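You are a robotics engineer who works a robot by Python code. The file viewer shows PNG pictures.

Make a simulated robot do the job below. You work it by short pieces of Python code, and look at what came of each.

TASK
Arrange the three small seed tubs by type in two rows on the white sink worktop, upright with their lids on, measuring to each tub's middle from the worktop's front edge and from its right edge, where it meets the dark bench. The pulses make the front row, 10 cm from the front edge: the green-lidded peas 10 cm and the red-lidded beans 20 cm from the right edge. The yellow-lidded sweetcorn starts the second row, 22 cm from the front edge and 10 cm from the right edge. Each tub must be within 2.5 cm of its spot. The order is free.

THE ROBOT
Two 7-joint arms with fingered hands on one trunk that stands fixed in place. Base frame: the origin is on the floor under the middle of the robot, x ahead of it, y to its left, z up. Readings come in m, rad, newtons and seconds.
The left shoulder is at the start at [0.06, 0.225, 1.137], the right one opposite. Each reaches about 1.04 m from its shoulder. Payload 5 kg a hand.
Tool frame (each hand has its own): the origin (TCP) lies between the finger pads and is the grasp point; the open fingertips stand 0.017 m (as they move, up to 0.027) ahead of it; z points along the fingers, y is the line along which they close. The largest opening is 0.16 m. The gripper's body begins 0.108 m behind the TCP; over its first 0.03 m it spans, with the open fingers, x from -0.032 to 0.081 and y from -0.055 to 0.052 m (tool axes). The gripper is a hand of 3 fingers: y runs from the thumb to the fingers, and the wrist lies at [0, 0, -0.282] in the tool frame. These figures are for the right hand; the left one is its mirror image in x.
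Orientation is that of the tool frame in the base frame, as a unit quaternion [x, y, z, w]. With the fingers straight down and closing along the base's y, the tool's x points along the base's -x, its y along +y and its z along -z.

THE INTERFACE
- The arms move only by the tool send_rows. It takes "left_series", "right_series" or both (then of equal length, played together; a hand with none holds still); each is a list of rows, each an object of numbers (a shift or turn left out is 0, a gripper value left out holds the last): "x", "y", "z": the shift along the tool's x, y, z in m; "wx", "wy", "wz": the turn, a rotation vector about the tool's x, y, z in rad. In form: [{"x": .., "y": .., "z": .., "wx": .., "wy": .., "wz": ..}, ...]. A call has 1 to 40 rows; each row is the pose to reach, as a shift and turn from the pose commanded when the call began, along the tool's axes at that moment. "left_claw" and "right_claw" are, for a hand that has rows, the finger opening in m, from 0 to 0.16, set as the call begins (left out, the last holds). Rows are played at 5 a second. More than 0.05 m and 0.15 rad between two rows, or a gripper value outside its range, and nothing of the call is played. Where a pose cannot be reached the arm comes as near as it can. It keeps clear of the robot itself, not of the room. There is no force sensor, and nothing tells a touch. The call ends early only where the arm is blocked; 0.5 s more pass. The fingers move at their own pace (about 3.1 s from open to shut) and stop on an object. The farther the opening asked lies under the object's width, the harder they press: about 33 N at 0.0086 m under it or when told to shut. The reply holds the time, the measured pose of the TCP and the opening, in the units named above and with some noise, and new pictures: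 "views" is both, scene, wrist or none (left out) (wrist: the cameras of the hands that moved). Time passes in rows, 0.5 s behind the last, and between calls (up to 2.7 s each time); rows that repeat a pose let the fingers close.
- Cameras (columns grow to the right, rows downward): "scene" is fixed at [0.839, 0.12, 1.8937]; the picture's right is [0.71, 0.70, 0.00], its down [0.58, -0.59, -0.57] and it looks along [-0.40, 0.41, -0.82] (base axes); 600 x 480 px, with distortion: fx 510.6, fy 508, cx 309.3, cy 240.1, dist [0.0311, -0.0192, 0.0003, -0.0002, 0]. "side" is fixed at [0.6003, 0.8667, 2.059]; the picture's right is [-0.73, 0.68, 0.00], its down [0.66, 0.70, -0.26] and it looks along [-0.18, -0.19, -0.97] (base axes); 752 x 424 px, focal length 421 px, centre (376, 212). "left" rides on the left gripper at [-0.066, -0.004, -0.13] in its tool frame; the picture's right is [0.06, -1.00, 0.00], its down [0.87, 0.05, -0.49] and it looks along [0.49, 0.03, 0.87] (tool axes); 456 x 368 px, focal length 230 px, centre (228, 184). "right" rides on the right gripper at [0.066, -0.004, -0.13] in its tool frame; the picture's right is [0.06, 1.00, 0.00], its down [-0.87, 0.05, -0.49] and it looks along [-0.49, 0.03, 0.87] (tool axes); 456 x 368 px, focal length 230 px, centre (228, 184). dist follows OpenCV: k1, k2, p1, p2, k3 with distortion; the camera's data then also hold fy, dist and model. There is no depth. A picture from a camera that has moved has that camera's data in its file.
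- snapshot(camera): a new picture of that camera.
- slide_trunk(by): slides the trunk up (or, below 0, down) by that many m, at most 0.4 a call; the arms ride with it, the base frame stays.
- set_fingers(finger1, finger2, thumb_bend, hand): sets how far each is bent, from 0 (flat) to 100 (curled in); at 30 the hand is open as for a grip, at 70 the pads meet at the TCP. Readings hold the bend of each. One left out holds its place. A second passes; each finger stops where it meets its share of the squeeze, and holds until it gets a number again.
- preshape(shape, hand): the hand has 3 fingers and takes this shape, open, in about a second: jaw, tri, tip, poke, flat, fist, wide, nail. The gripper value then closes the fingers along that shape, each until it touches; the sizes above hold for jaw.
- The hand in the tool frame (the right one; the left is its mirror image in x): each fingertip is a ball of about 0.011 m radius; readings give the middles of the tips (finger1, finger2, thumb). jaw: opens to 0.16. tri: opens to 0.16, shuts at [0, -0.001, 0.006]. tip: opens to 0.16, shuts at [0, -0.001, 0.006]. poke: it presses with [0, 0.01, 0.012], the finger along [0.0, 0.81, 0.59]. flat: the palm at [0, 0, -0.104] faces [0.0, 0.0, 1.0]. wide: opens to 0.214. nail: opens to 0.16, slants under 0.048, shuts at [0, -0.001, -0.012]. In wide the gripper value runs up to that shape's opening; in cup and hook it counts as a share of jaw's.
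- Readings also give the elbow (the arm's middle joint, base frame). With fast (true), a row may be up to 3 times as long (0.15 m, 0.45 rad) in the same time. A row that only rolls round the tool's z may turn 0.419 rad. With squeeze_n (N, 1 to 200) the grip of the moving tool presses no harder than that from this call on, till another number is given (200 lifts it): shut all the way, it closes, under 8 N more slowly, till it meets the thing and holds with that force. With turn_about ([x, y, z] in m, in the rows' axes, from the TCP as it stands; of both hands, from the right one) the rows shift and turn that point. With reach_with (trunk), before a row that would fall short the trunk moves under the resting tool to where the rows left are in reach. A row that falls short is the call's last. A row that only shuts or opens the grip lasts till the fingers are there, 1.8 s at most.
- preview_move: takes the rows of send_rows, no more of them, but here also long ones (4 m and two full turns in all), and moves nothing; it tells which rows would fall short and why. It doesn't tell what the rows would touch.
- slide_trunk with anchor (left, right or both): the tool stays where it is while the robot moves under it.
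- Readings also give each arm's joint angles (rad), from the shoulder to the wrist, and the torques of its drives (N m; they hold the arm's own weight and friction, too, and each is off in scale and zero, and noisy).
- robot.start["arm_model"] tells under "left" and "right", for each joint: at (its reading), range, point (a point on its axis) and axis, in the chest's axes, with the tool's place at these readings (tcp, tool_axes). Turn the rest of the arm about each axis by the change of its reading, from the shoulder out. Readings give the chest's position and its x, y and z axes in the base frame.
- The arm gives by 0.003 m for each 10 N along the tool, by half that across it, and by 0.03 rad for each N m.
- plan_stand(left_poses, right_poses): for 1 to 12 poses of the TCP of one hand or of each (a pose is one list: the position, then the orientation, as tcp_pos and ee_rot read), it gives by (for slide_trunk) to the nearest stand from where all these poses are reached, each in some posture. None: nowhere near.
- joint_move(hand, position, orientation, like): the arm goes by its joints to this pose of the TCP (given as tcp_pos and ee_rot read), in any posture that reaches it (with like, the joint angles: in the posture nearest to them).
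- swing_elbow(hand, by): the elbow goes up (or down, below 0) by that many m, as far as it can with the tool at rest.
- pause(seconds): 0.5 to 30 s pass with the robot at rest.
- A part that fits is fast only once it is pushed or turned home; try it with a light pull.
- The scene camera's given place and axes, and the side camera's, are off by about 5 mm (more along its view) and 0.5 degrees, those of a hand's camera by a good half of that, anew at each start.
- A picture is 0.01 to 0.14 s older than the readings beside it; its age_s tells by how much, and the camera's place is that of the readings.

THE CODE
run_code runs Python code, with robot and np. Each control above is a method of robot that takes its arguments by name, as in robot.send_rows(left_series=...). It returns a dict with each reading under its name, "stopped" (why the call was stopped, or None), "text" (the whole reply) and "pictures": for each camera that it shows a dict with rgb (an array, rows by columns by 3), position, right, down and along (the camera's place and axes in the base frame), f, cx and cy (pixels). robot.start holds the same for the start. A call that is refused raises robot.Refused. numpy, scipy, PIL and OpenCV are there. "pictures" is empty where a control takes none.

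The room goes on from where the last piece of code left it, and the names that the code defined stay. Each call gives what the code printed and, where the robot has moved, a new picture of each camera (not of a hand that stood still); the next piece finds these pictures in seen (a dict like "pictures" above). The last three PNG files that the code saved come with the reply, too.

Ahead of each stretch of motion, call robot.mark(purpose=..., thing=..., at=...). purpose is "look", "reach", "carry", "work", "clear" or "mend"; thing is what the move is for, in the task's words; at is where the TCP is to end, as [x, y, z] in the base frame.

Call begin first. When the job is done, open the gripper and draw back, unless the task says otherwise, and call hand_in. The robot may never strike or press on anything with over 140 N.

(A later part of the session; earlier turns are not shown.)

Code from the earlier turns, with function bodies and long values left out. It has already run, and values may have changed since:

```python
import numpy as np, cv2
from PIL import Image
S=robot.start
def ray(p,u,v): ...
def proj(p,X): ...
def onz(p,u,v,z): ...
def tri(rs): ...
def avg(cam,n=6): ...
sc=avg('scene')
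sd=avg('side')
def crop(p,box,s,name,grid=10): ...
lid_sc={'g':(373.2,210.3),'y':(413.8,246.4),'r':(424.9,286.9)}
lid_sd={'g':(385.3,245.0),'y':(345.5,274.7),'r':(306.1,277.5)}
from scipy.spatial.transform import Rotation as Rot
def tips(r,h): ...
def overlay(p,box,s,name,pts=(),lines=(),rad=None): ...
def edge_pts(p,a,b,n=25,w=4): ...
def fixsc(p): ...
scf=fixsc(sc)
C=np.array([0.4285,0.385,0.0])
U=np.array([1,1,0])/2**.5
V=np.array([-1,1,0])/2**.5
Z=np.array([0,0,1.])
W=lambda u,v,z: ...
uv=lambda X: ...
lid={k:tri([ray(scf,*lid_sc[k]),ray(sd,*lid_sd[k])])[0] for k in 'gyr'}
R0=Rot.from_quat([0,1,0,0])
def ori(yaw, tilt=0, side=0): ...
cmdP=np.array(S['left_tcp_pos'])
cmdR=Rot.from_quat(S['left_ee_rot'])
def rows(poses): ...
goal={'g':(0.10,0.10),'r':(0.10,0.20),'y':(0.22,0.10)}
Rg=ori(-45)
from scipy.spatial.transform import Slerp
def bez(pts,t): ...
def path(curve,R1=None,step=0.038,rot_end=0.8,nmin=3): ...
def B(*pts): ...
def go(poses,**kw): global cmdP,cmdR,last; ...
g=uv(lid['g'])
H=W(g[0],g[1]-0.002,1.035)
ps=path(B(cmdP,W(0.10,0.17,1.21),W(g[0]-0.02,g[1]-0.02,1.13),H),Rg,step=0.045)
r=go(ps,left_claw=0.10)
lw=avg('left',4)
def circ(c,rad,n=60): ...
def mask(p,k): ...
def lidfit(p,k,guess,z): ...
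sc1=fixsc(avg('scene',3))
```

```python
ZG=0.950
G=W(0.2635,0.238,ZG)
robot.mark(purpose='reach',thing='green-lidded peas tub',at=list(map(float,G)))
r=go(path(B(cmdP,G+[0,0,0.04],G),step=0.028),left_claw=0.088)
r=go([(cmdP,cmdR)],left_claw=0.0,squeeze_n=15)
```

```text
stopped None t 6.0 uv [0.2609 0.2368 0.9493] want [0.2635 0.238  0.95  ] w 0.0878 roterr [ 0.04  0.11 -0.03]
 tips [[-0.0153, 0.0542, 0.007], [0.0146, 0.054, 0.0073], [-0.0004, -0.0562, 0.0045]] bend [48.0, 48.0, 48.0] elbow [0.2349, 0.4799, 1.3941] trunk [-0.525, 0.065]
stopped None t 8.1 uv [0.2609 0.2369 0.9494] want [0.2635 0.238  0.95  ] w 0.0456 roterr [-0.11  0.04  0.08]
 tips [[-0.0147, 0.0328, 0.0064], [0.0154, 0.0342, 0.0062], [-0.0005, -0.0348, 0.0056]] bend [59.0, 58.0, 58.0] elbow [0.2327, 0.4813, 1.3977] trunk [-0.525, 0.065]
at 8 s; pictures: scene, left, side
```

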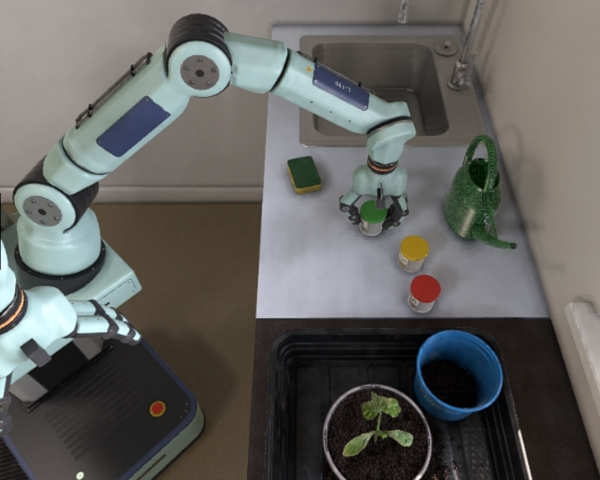

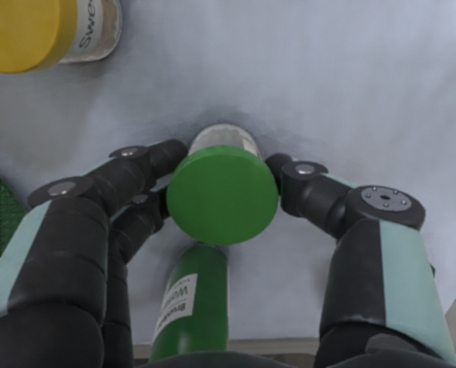

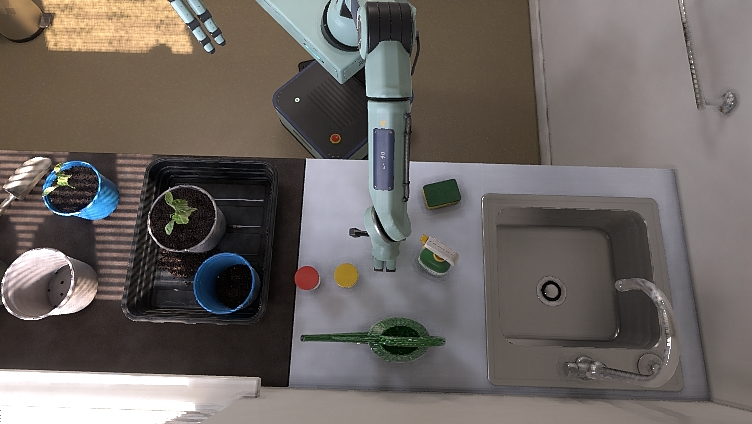

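```python
lw=last['pictures']['left'] if 'left' in last['pictures'] else seen['left']
a=lidfit(lw,'g',lid['g'],0.977);print('lid',uv(a[0]),a[1:], 'offset',uv(a[0])-uv(np.array(last['left_tcp_pos'])))
def arch(P0,P1,h,v=0.02):
    up=np.array([0,0,1.])
    return [P0]+B(P0+up*v,P0+up*(h*1.25),P1+up*(h*1.25),P1+up*v)+[P1]
D=W(0.100,0.100,ZG-0.0005)
robot.mark(purpose='carry',thing='green-lidded peas tub',at=list(map(float,D)))
ps=path(arch(cmdP,D,0.05,0.015),step=0.032);print(len(ps))
r=go(ps)
```

```text
lid [0.26540274 0.2392967  0.977     ] (np.float64(0.02996371948284386), np.float64(0.0006837408270129249)) offset [0.00448033 0.00241593 0.0276    ]
14
stopped None t 11.4 uv [0.098  0.0996 0.9492] want [0.1    0.1    0.9495] w 0.0454 roterr [ 0.04  0.11 -0.18]
 tips [[-0.0147, 0.0328, 0.0064], [0.0154, 0.0342, 0.0062], [-0.0005, -0.0348, 0.0056]] bend [60.0, 58.0, 58.0] elbow [0.1828, 0.4081, 1.4758] trunk [-0.525, 0.065]
at 11 s; pictures: scene, left, side
```

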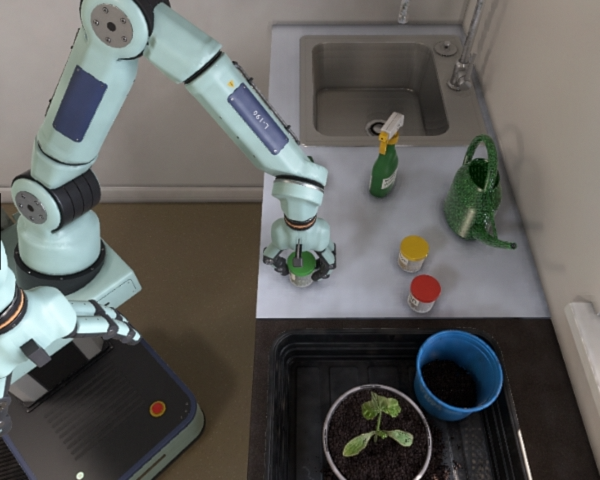

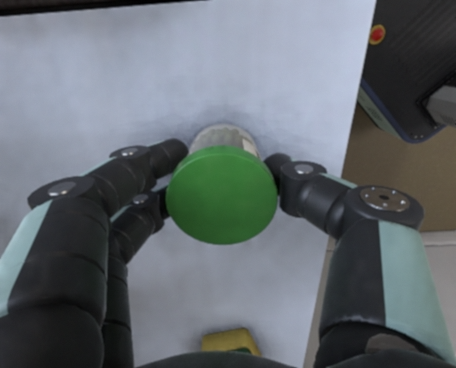

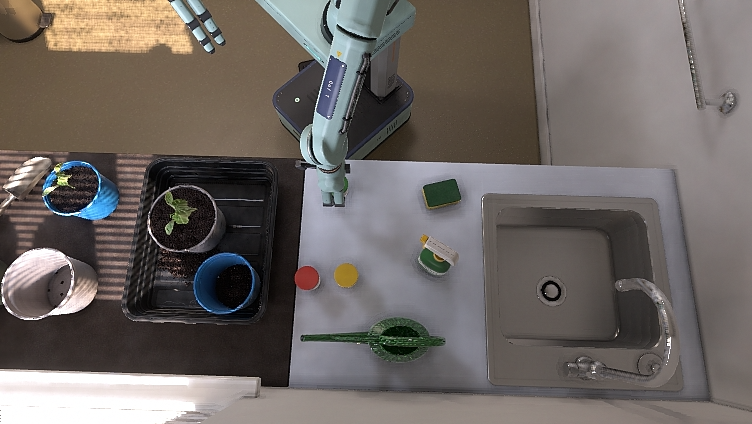

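```python
lw=seen['left']
ef=edge_pts(lw,(366,52),(343,165),8,6);er=edge_pts(lw,(20,13),(190,2.5),8,2.5)
for z in (0.905,0.91,0.915):
    print(z,'front u',np.mean([uv(onz(lw,*q,z))[0] for q in ef]).round(4),'right v',np.mean([uv(onz(lw,*q,z))[1] for q in er]).round(4))
a=lidfit(lw,'g',W(0.1,0.1,0.977),0.977);print('lid',uv(a[0]),a[1:])
assert np.linalg.norm(uv(a[0])[:2]-0.1)<0.01
robot.mark(purpose='clear',thing='green-lidded peas tub',at=list(map(float,cmdP+[0,0,0.06])))
r=go([(cmdP,cmdR)],left_claw=0.088)
y=uv(lid['y']);H=W(y[0]+0.001,y[1]+0.001,1.025)
robot.mark(purpose='reach',thing='yellow-lidded sweetcorn tub',at=list(map(float,W(y[0],y[1],ZG))))
P0=cmdP
ps=path([P0]+B(P0+[0,0,0.05],P0+[0,0,0.11],H+[0,0,0.04],H),step=0.04);print(len(ps))
r=go(ps)
```

```text
0.905 front u 0.0021 right v 0.0049
0.91 front u 0.0047 right v 0.0057
0.915 front u 0.0073 right v 0.0065
lid [0.10013284 0.10149483 0.977     ] (np.float64(0.02951152211816451), np.float64(0.0007153774668850386))
stopped None t 13.0 uv [0.0975 0.0995 0.9495] want [0.1    0.1    0.9495] w 0.0868 roterr [ 0.15  0.06 -0.18]
 tips [[-0.0152, 0.0534, 0.0052], [0.0145, 0.0534, 0.0075], [0.0001, -0.0548, 0.0049]] bend [48.0, 48.0, 48.0] elbow [0.1835, 0.4073, 1.4778] trunk [-0.525, 0.065]
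13
stopped None t 15.9 uv [0.3403 0.1368 1.0256] want [0.3429 0.1385 1.025 ] w 0.0873 roterr [-0.06  0.15 -0.03]
 tips [[-0.0152, 0.0534, 0.0052], [0.0145, 0.0534, 0.0075], [0.0001, -0.0548, 0.0049]] bend [48.0, 48.0, 48.0] elbow [0.3066, 0.471, 1.345] trunk [-0.525, 0.065]
at 16 s; pictures: scene, left, side
```

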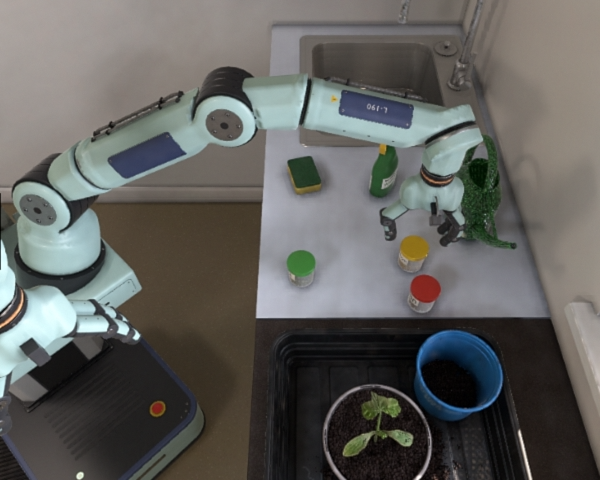

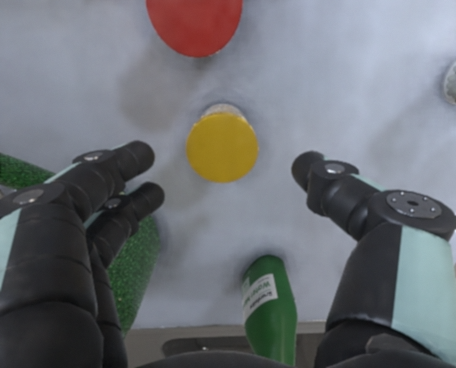

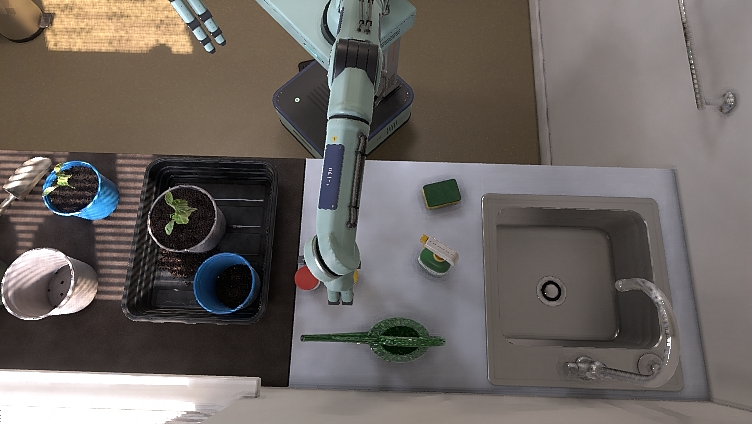

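```python
lw=seen['left']
a=lidfit(lw,'y',lid['y'],0.977);print('lid',uv(a[0]),a[1:])
b=uv(a[0]);assert np.linalg.norm(b[:2]-y[:2])<0.008
G=W(b[0]-0.0005,b[1]-0.001,ZG)
robot.mark(purpose='reach',thing='yellow-lidded sweetcorn tub',at=list(map(float,G)))
r=go(path(B(cmdP,G+[0,0,0.04],G),step=0.028))
r=go([(cmdP,cmdR)],left_claw=0.0,squeeze_n=15)
```

```text
lid [0.34462976 0.14076931 0.977     ] (np.float64(0.03001196541940164), np.float64(0.0004886393113717963))
stopped None t 17.3 uv [0.3423 0.1388 0.9505] want [0.3441 0.1398 0.95  ] w 0.0873 roterr [ 0.    0.   -0.03]
 tips [[-0.0152, 0.0534, 0.0052], [0.0145, 0.0534, 0.0075], [0.0001, -0.0548, 0.0049]] bend [48.0, 48.0, 48.0] elbow [0.31, 0.4808, 1.3213] trunk [-0.525, 0.065]
stopped None t 19.4 uv [0.3422 0.1385 0.9507] want [0.3441 0.1398 0.95  ] w 0.0449 roterr [ 0.    0.   -0.03]
 tips [[-0.0148, 0.0337, 0.0071], [0.0148, 0.0339, 0.0065], [0.0002, -0.0343, 0.0044]] bend [59.0, 58.0, 59.0] elbow [0.31, 0.4808, 1.3213] trunk [-0.525, 0.065]
at 19 s; pictures: scene, left, side
```

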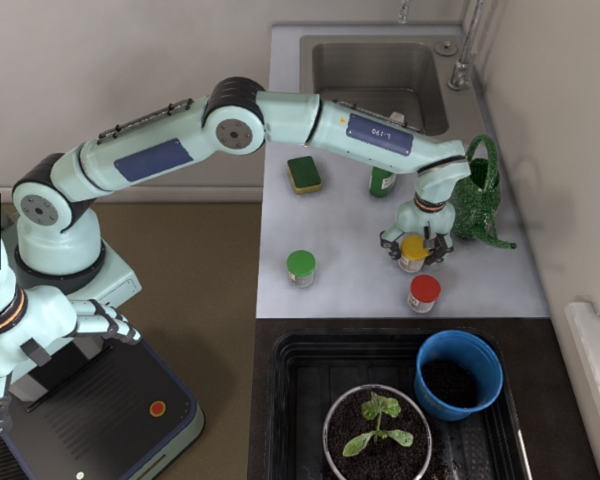

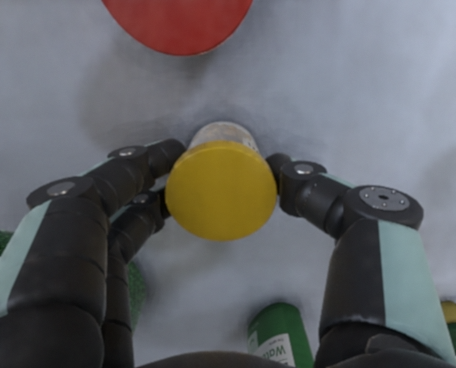

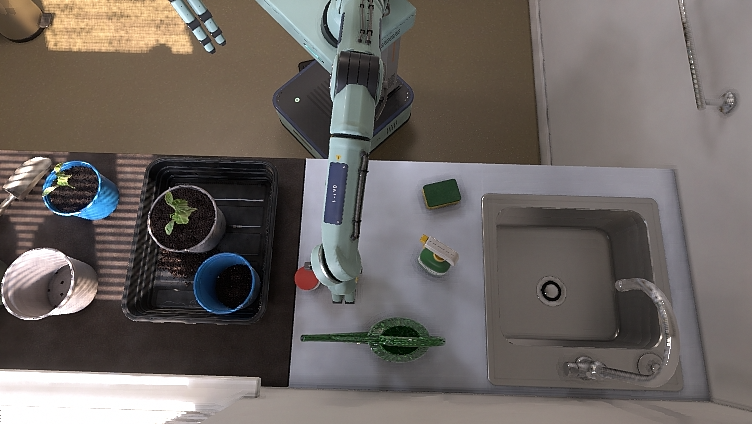

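```python
D=W(0.223,0.103,ZG)
robot.mark(purpose='carry',thing='yellow-lidded sweetcorn tub',at=list(map(float,D)))
ps=path(arch(cmdP,D,0.04,0.012),step=0.028);print(len(ps))
r=go(ps)
```

```text
10
stopped None t 21.9 uv [0.2204 0.1013 0.9506] want [0.223 0.103 0.95 ] w 0.0449 roterr [-0.04 -0.11 -0.03]
 tips [[-0.0145, 0.0334, 0.0058], [0.0149, 0.033, 0.0069], [0.0001, -0.0337, 0.0049]] bend [59.0, 59.0, 59.0] elbow [0.2517, 0.439, 1.424] trunk [-0.525, 0.065]
at 22 s; pictures: scene, left, side
```

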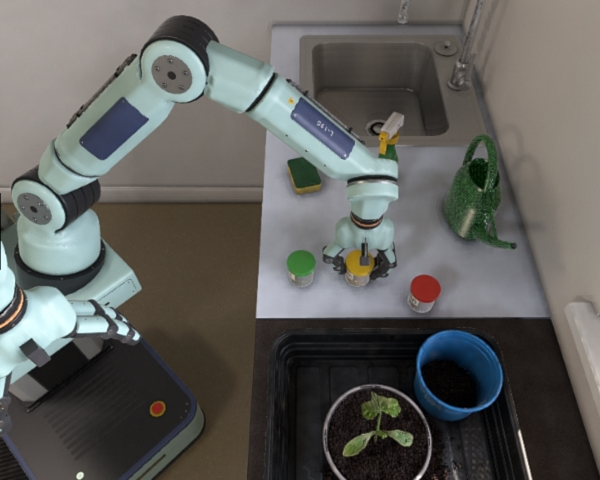

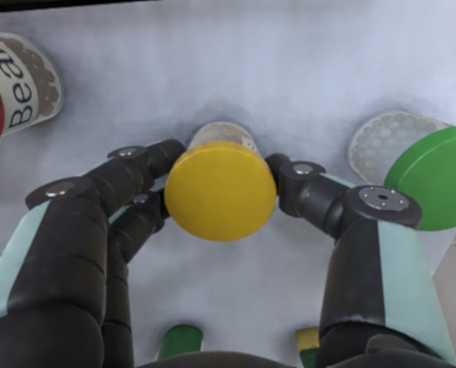

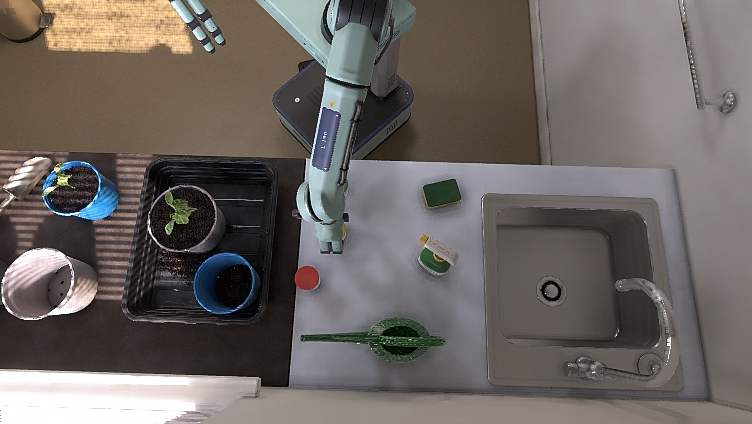

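```python
a=lidfit(seen['left'],'y',W(0.22,0.1,0.977),0.977);print('lid',uv(a[0]),a[1:])
robot.mark(purpose='clear',thing='yellow-lidded sweetcorn tub',at=list(map(float,cmdP+[0,0,0.06])))
r=go([(cmdP,cmdR)],left_claw=0.08)
rr=uv(lid['r']);H=W(rr[0]+0.002,rr[1]+0.002,1.025)
robot.mark(purpose='reach',thing='red-lidded beans tub',at=list(map(float,W(rr[0],rr[1],ZG))))
P0=cmdP
ps=path([P0]+B(P0+[0,0,0.05],P0+[0,0,0.10],H+[0,0,0.025],H),step=0.036);print(len(ps))
r=go(ps,left_claw=0.086)
```

```text
lid [0.22537815 0.10144137 0.977     ] (np.float64(0.030229197785642356), np.float64(0.0005882805294702888))
stopped None t 23.4 uv [0.2206 0.1013 0.9502] want [0.223 0.103 0.95 ] w 0.0797 roterr [ 0.    0.   -0.03]
 tips [[-0.0153, 0.0504, 0.0065], [0.0152, 0.0496, 0.0074], [0.0001, -0.0519, 0.0053]] bend [50.0, 50.0, 50.0] elbow [0.2517, 0.439, 1.424] trunk [-0.525, 0.065]
10
stopped None t 26.1 uv [0.3511 0.0375 1.0251] want [0.3539 0.0396 1.025 ] w 0.0854 roterr [-0.19  0.45 -0.18]
 tips [[-0.015, 0.0524, 0.0064], [0.0152, 0.0531, 0.0073], [-0.0003, -0.0551, 0.0055]] bend [49.0, 49.0, 49.0] elbow [0.3559, 0.4423, 1.3037] trunk [-0.525, 0.065]
at 26 s; pictures: scene, left, side
```

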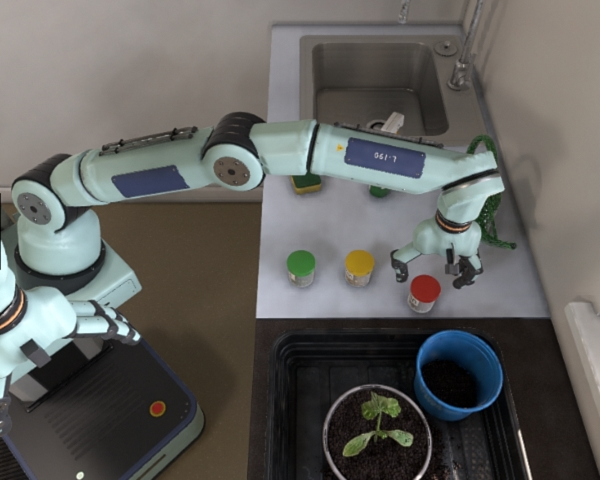

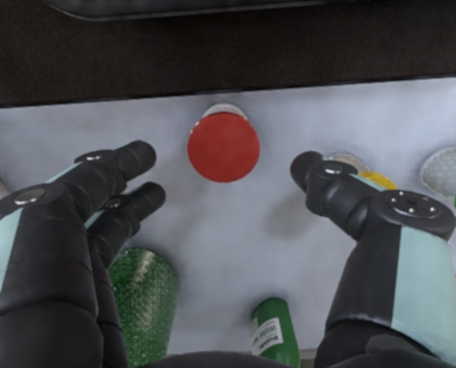

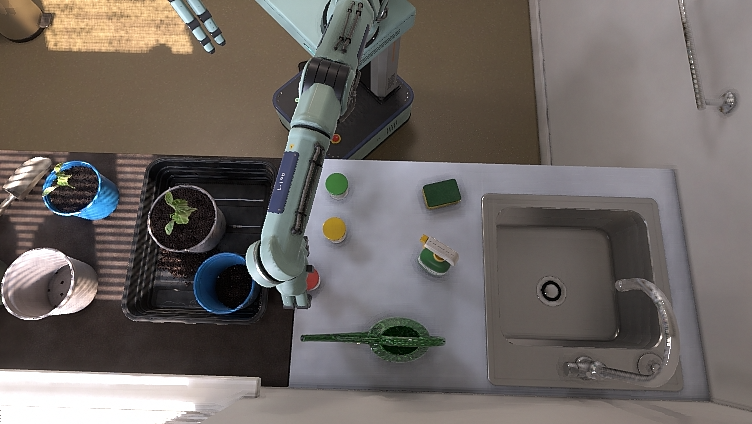

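```python
lw=seen['left']
a=lidfit(lw,'r',lid['r'],0.977);print('lid',uv(a[0]),a[1:])
b=uv(a[0]);assert np.linalg.norm(b[:2]-rr[:2])<0.008
G=W(b[0]-0.0005,b[1],ZG)
robot.mark(purpose='reach',thing='red-lidded beans tub',at=list(map(float,G)))
r=go(path(B(cmdP,G+[0,0,0.04],G),step=0.028))
r=go([(cmdP,cmdR)],left_claw=0.0,squeeze_n=15)
```

```text
lid [0.35443609 0.04086763 0.977     ] (np.float64(0.029812925066609833), np.float64(0.00045961595603753307))
stopped None t 28.3 uv [0.3515 0.0394 0.9507] want [0.3539 0.0409 0.95  ] w 0.0854 roterr [-0.06  0.15 -0.18]
 tips [[-0.015, 0.0524, 0.0064], [0.0152, 0.0531, 0.0073], [-0.0003, -0.0551, 0.0055]] bend [49.0, 49.0, 49.0] elbow [0.3561, 0.4519, 1.29] trunk [-0.525, 0.065]
stopped None t 30.5 uv [0.3516 0.0391 0.9505] want [0.3539 0.0409 0.95  ] w 0.0458 roterr [-0.06  0.15 -0.18]
 tips [[-0.015, 0.0343, 0.006], [0.0153, 0.0329, 0.0062], [-0.0001, -0.0336, 0.0038]] bend [58.0, 59.0, 59.0] elbow [0.3561, 0.4519, 1.29] trunk [-0.525, 0.065]
at 31 s; pictures: scene, left, side
```

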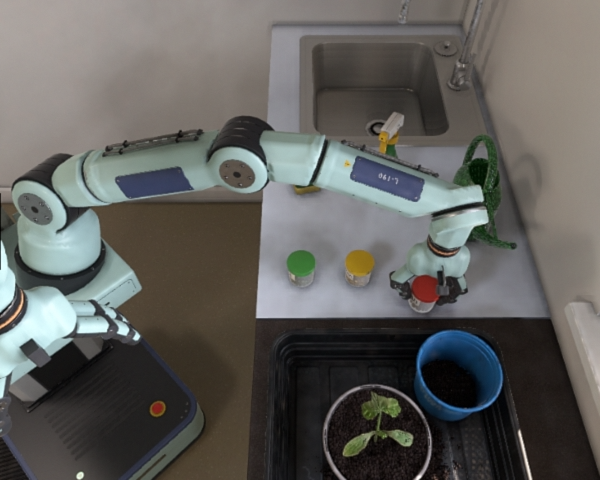

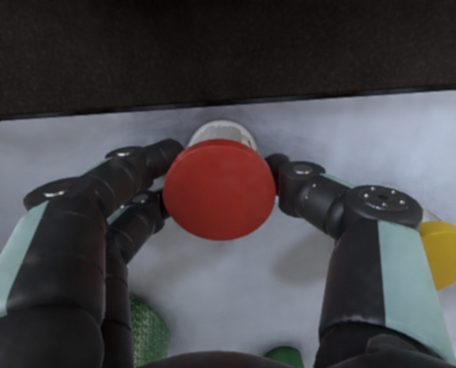

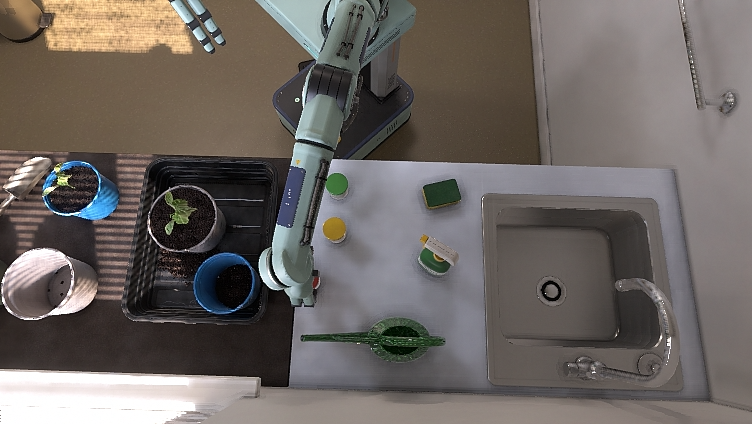

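```python
D=W(0.101,0.202,ZG-0.0003)
robot.mark(purpose='carry',thing='red-lidded beans tub',at=list(map(float,D)))
ps=path(arch(cmdP,D,0.10,0.055),step=0.036);print(len(ps))
for P,_ in ps:
    q=uv(P)
    for c in [(0.222,0.101),(0.1,0.1)]:
        if abs(q[0]-c[0])<0.11 and abs(q[1]-c[1])<0.075: assert q[2]-ZG>0.082 or np.hypot(q[0]-c[0],q[1]-c[1])>0.1,(q,c)
r=go(ps)
```

```text
20
stopped None t 35.7 uv [0.1002 0.201  0.9494] want [0.101  0.202  0.9497] w 0.0455 roterr [ 0.    0.   -0.18]
 tips [[-0.015, 0.0343, 0.006], [0.0153, 0.0329, 0.0062], [0.0002, -0.0341, 0.0055]] bend [58.0, 59.0, 59.0] elbow [0.1496, 0.419, 1.4842] trunk [-0.525, 0.065]
at 36 s; pictures: scene, left, side
```

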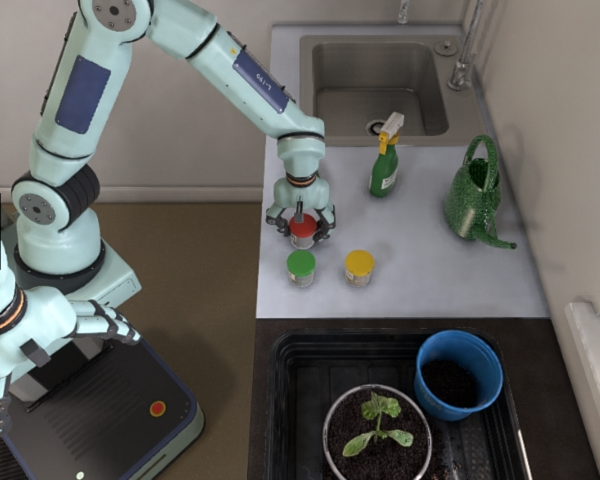

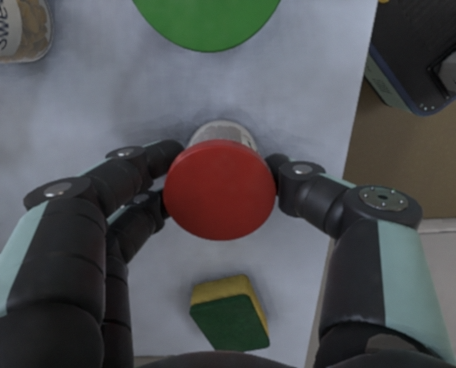

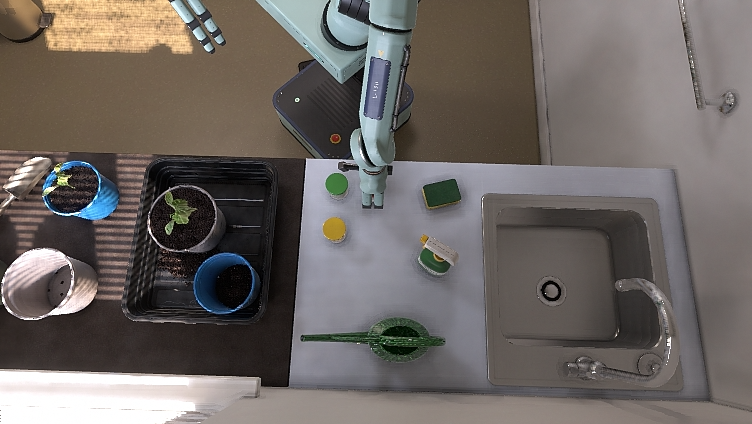

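```python
E_=W(0.0,0.20,1.15)
robot.mark(purpose='clear',thing='red-lidded beans tub',at=list(map(float,E_)))
r=go([(cmdP,cmdR)],left_claw=0.088)
P0=cmdP
ps=path([P0]+B(P0+[0,0,0.05],P0+[0,0,0.14],E_),step=0.04)
r=go(ps,left_claw=0.12)
sc2=fixsc(avg('scene',4));sd2=avg('side',4)
for k in 'gry':
    X=W(*goal[k],0.977)
    for n,p,z in(('side',sd2,0.977),('scene',sc2,0.973)):
        a=lidfit(p,k,X,z);print(k,n,uv(a[0]).round(4),round(a[1],4),'goal',goal[k])
crop(sc2,(245,95,545,335),4,'a.png',0)
d=np.abs(sd2['rgb'].astype(int)-sd['rgb']).max(2);Image.fromarray(np.clip(d*3,0,255).astype(np.uint8)).resize((1504,848)).save('b.png')
```

```text
stopped None t 37.4 uv [0.1001 0.201  0.9497] want [0.101  0.202  0.9497] w 0.0866 roterr [-0.04 -0.11 -0.18]
 tips [[-0.0144, 0.054, 0.0059], [0.0153, 0.0531, 0.0073], [-0.0002, -0.0554, 0.0051]] bend [48.0, 48.0, 48.0] elbow [0.1496, 0.419, 1.4842] trunk [-0.525, 0.065]
stopped None t 39.8 uv [-0.0018  0.1983  1.1489] want [-0.    0.2   1.15] w 0.1178 roterr [ 0.21 -0.09 -0.18]
 tips [[-0.0149, 0.0695, 0.0057], [0.0157, 0.071, 0.0075], [0.0007, -0.0718, 0.0045]] bend [40.0, 40.0, 41.0] elbow [-0.0155, 0.3311, 1.5191] trunk [-0.525, 0.065]
g side [0.0973 0.1005 0.977 ] 0.0291 goal (0.1, 0.1)
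g scene [0.0979 0.102  0.973 ] 0.03 goal (0.1, 0.1)
r side [0.0998 0.1994 0.977 ] 0.0305 goal (0.1, 0.2)
r scene [0.1011 0.2017 0.973 ] 0.032 goal (0.1, 0.2)
y side [0.2214 0.101  0.977 ] 0.0305 goal (0.22, 0.1)
y scene [0.2221 0.1015 0.973 ] 0.0323 goal (0.22, 0.1)
at 40 s; pictures: scene, left, side, a.png, b.png
```

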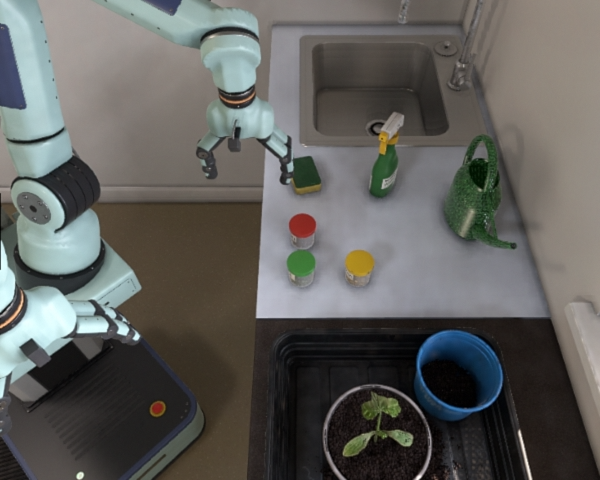

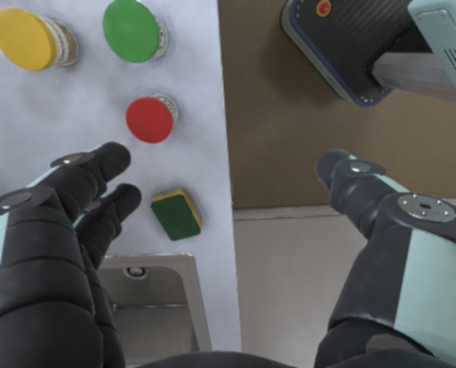

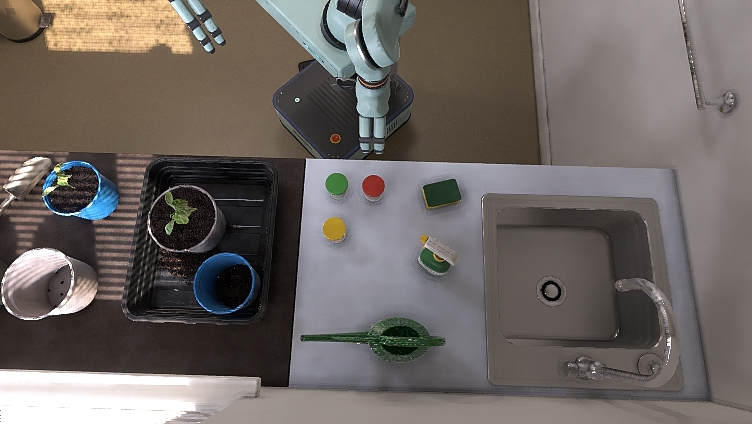

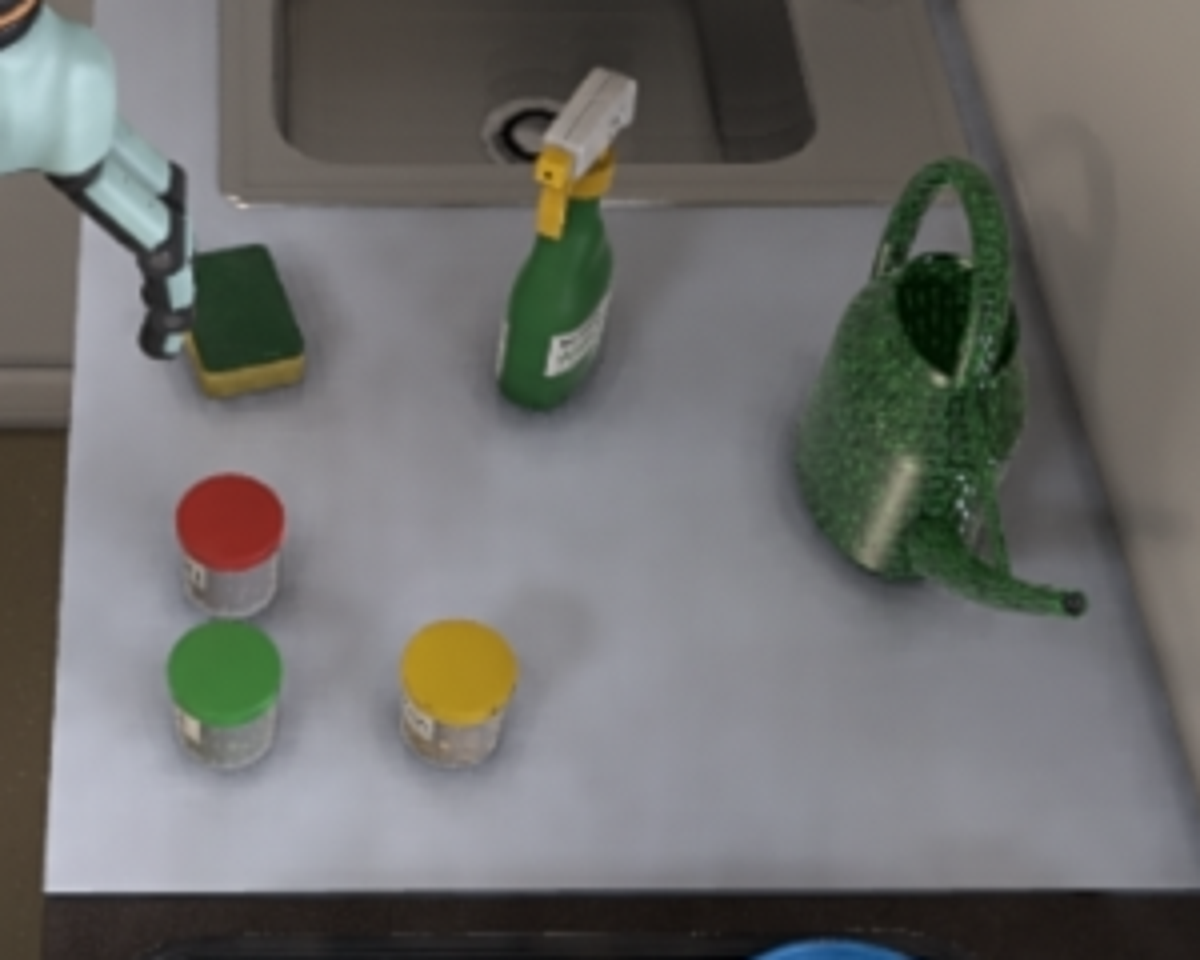

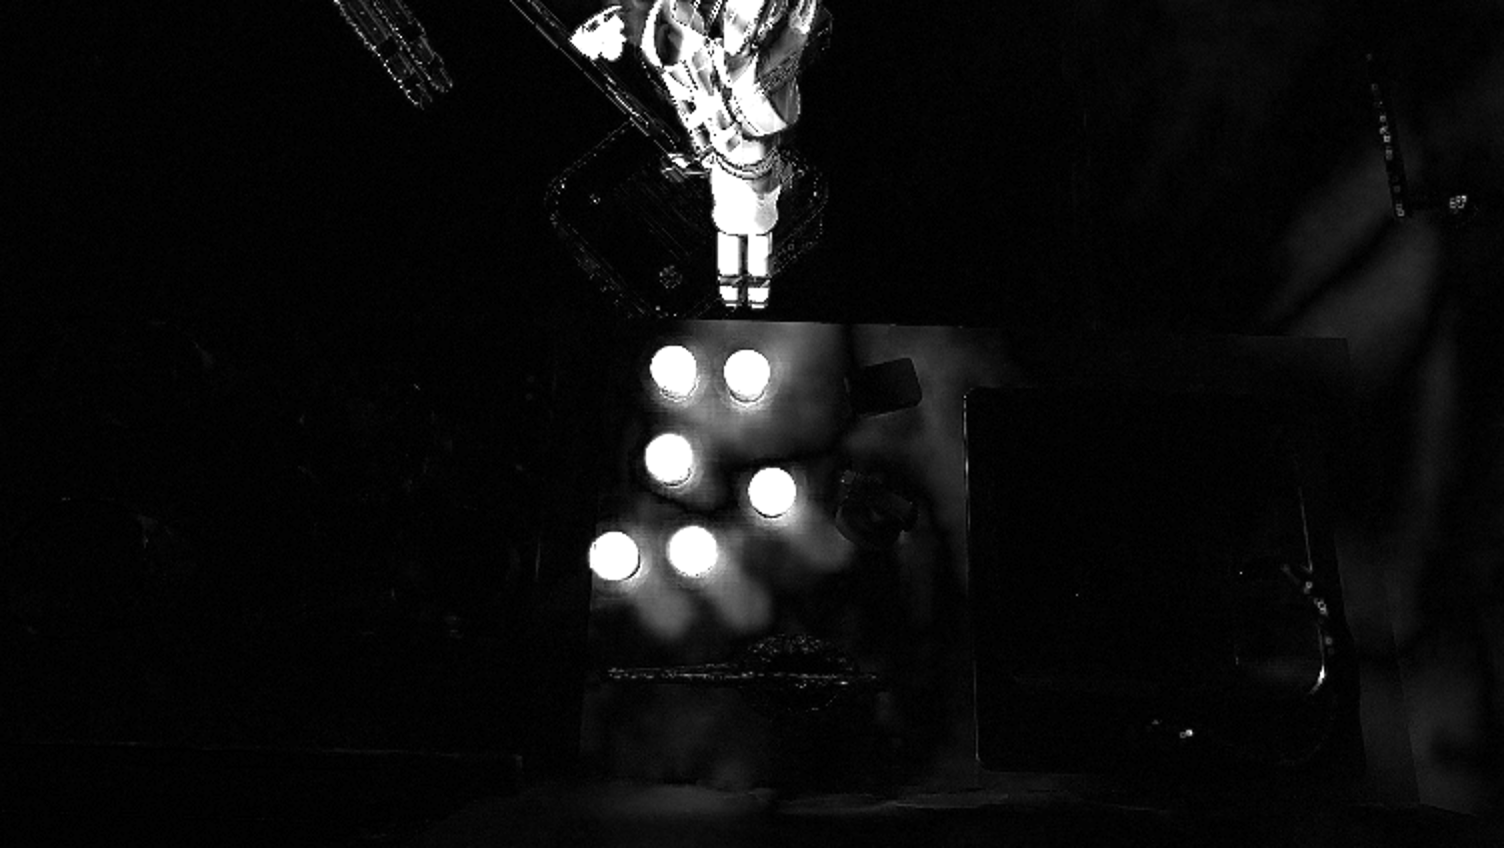

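Request:
hand_in()

```text
Handed in.
```

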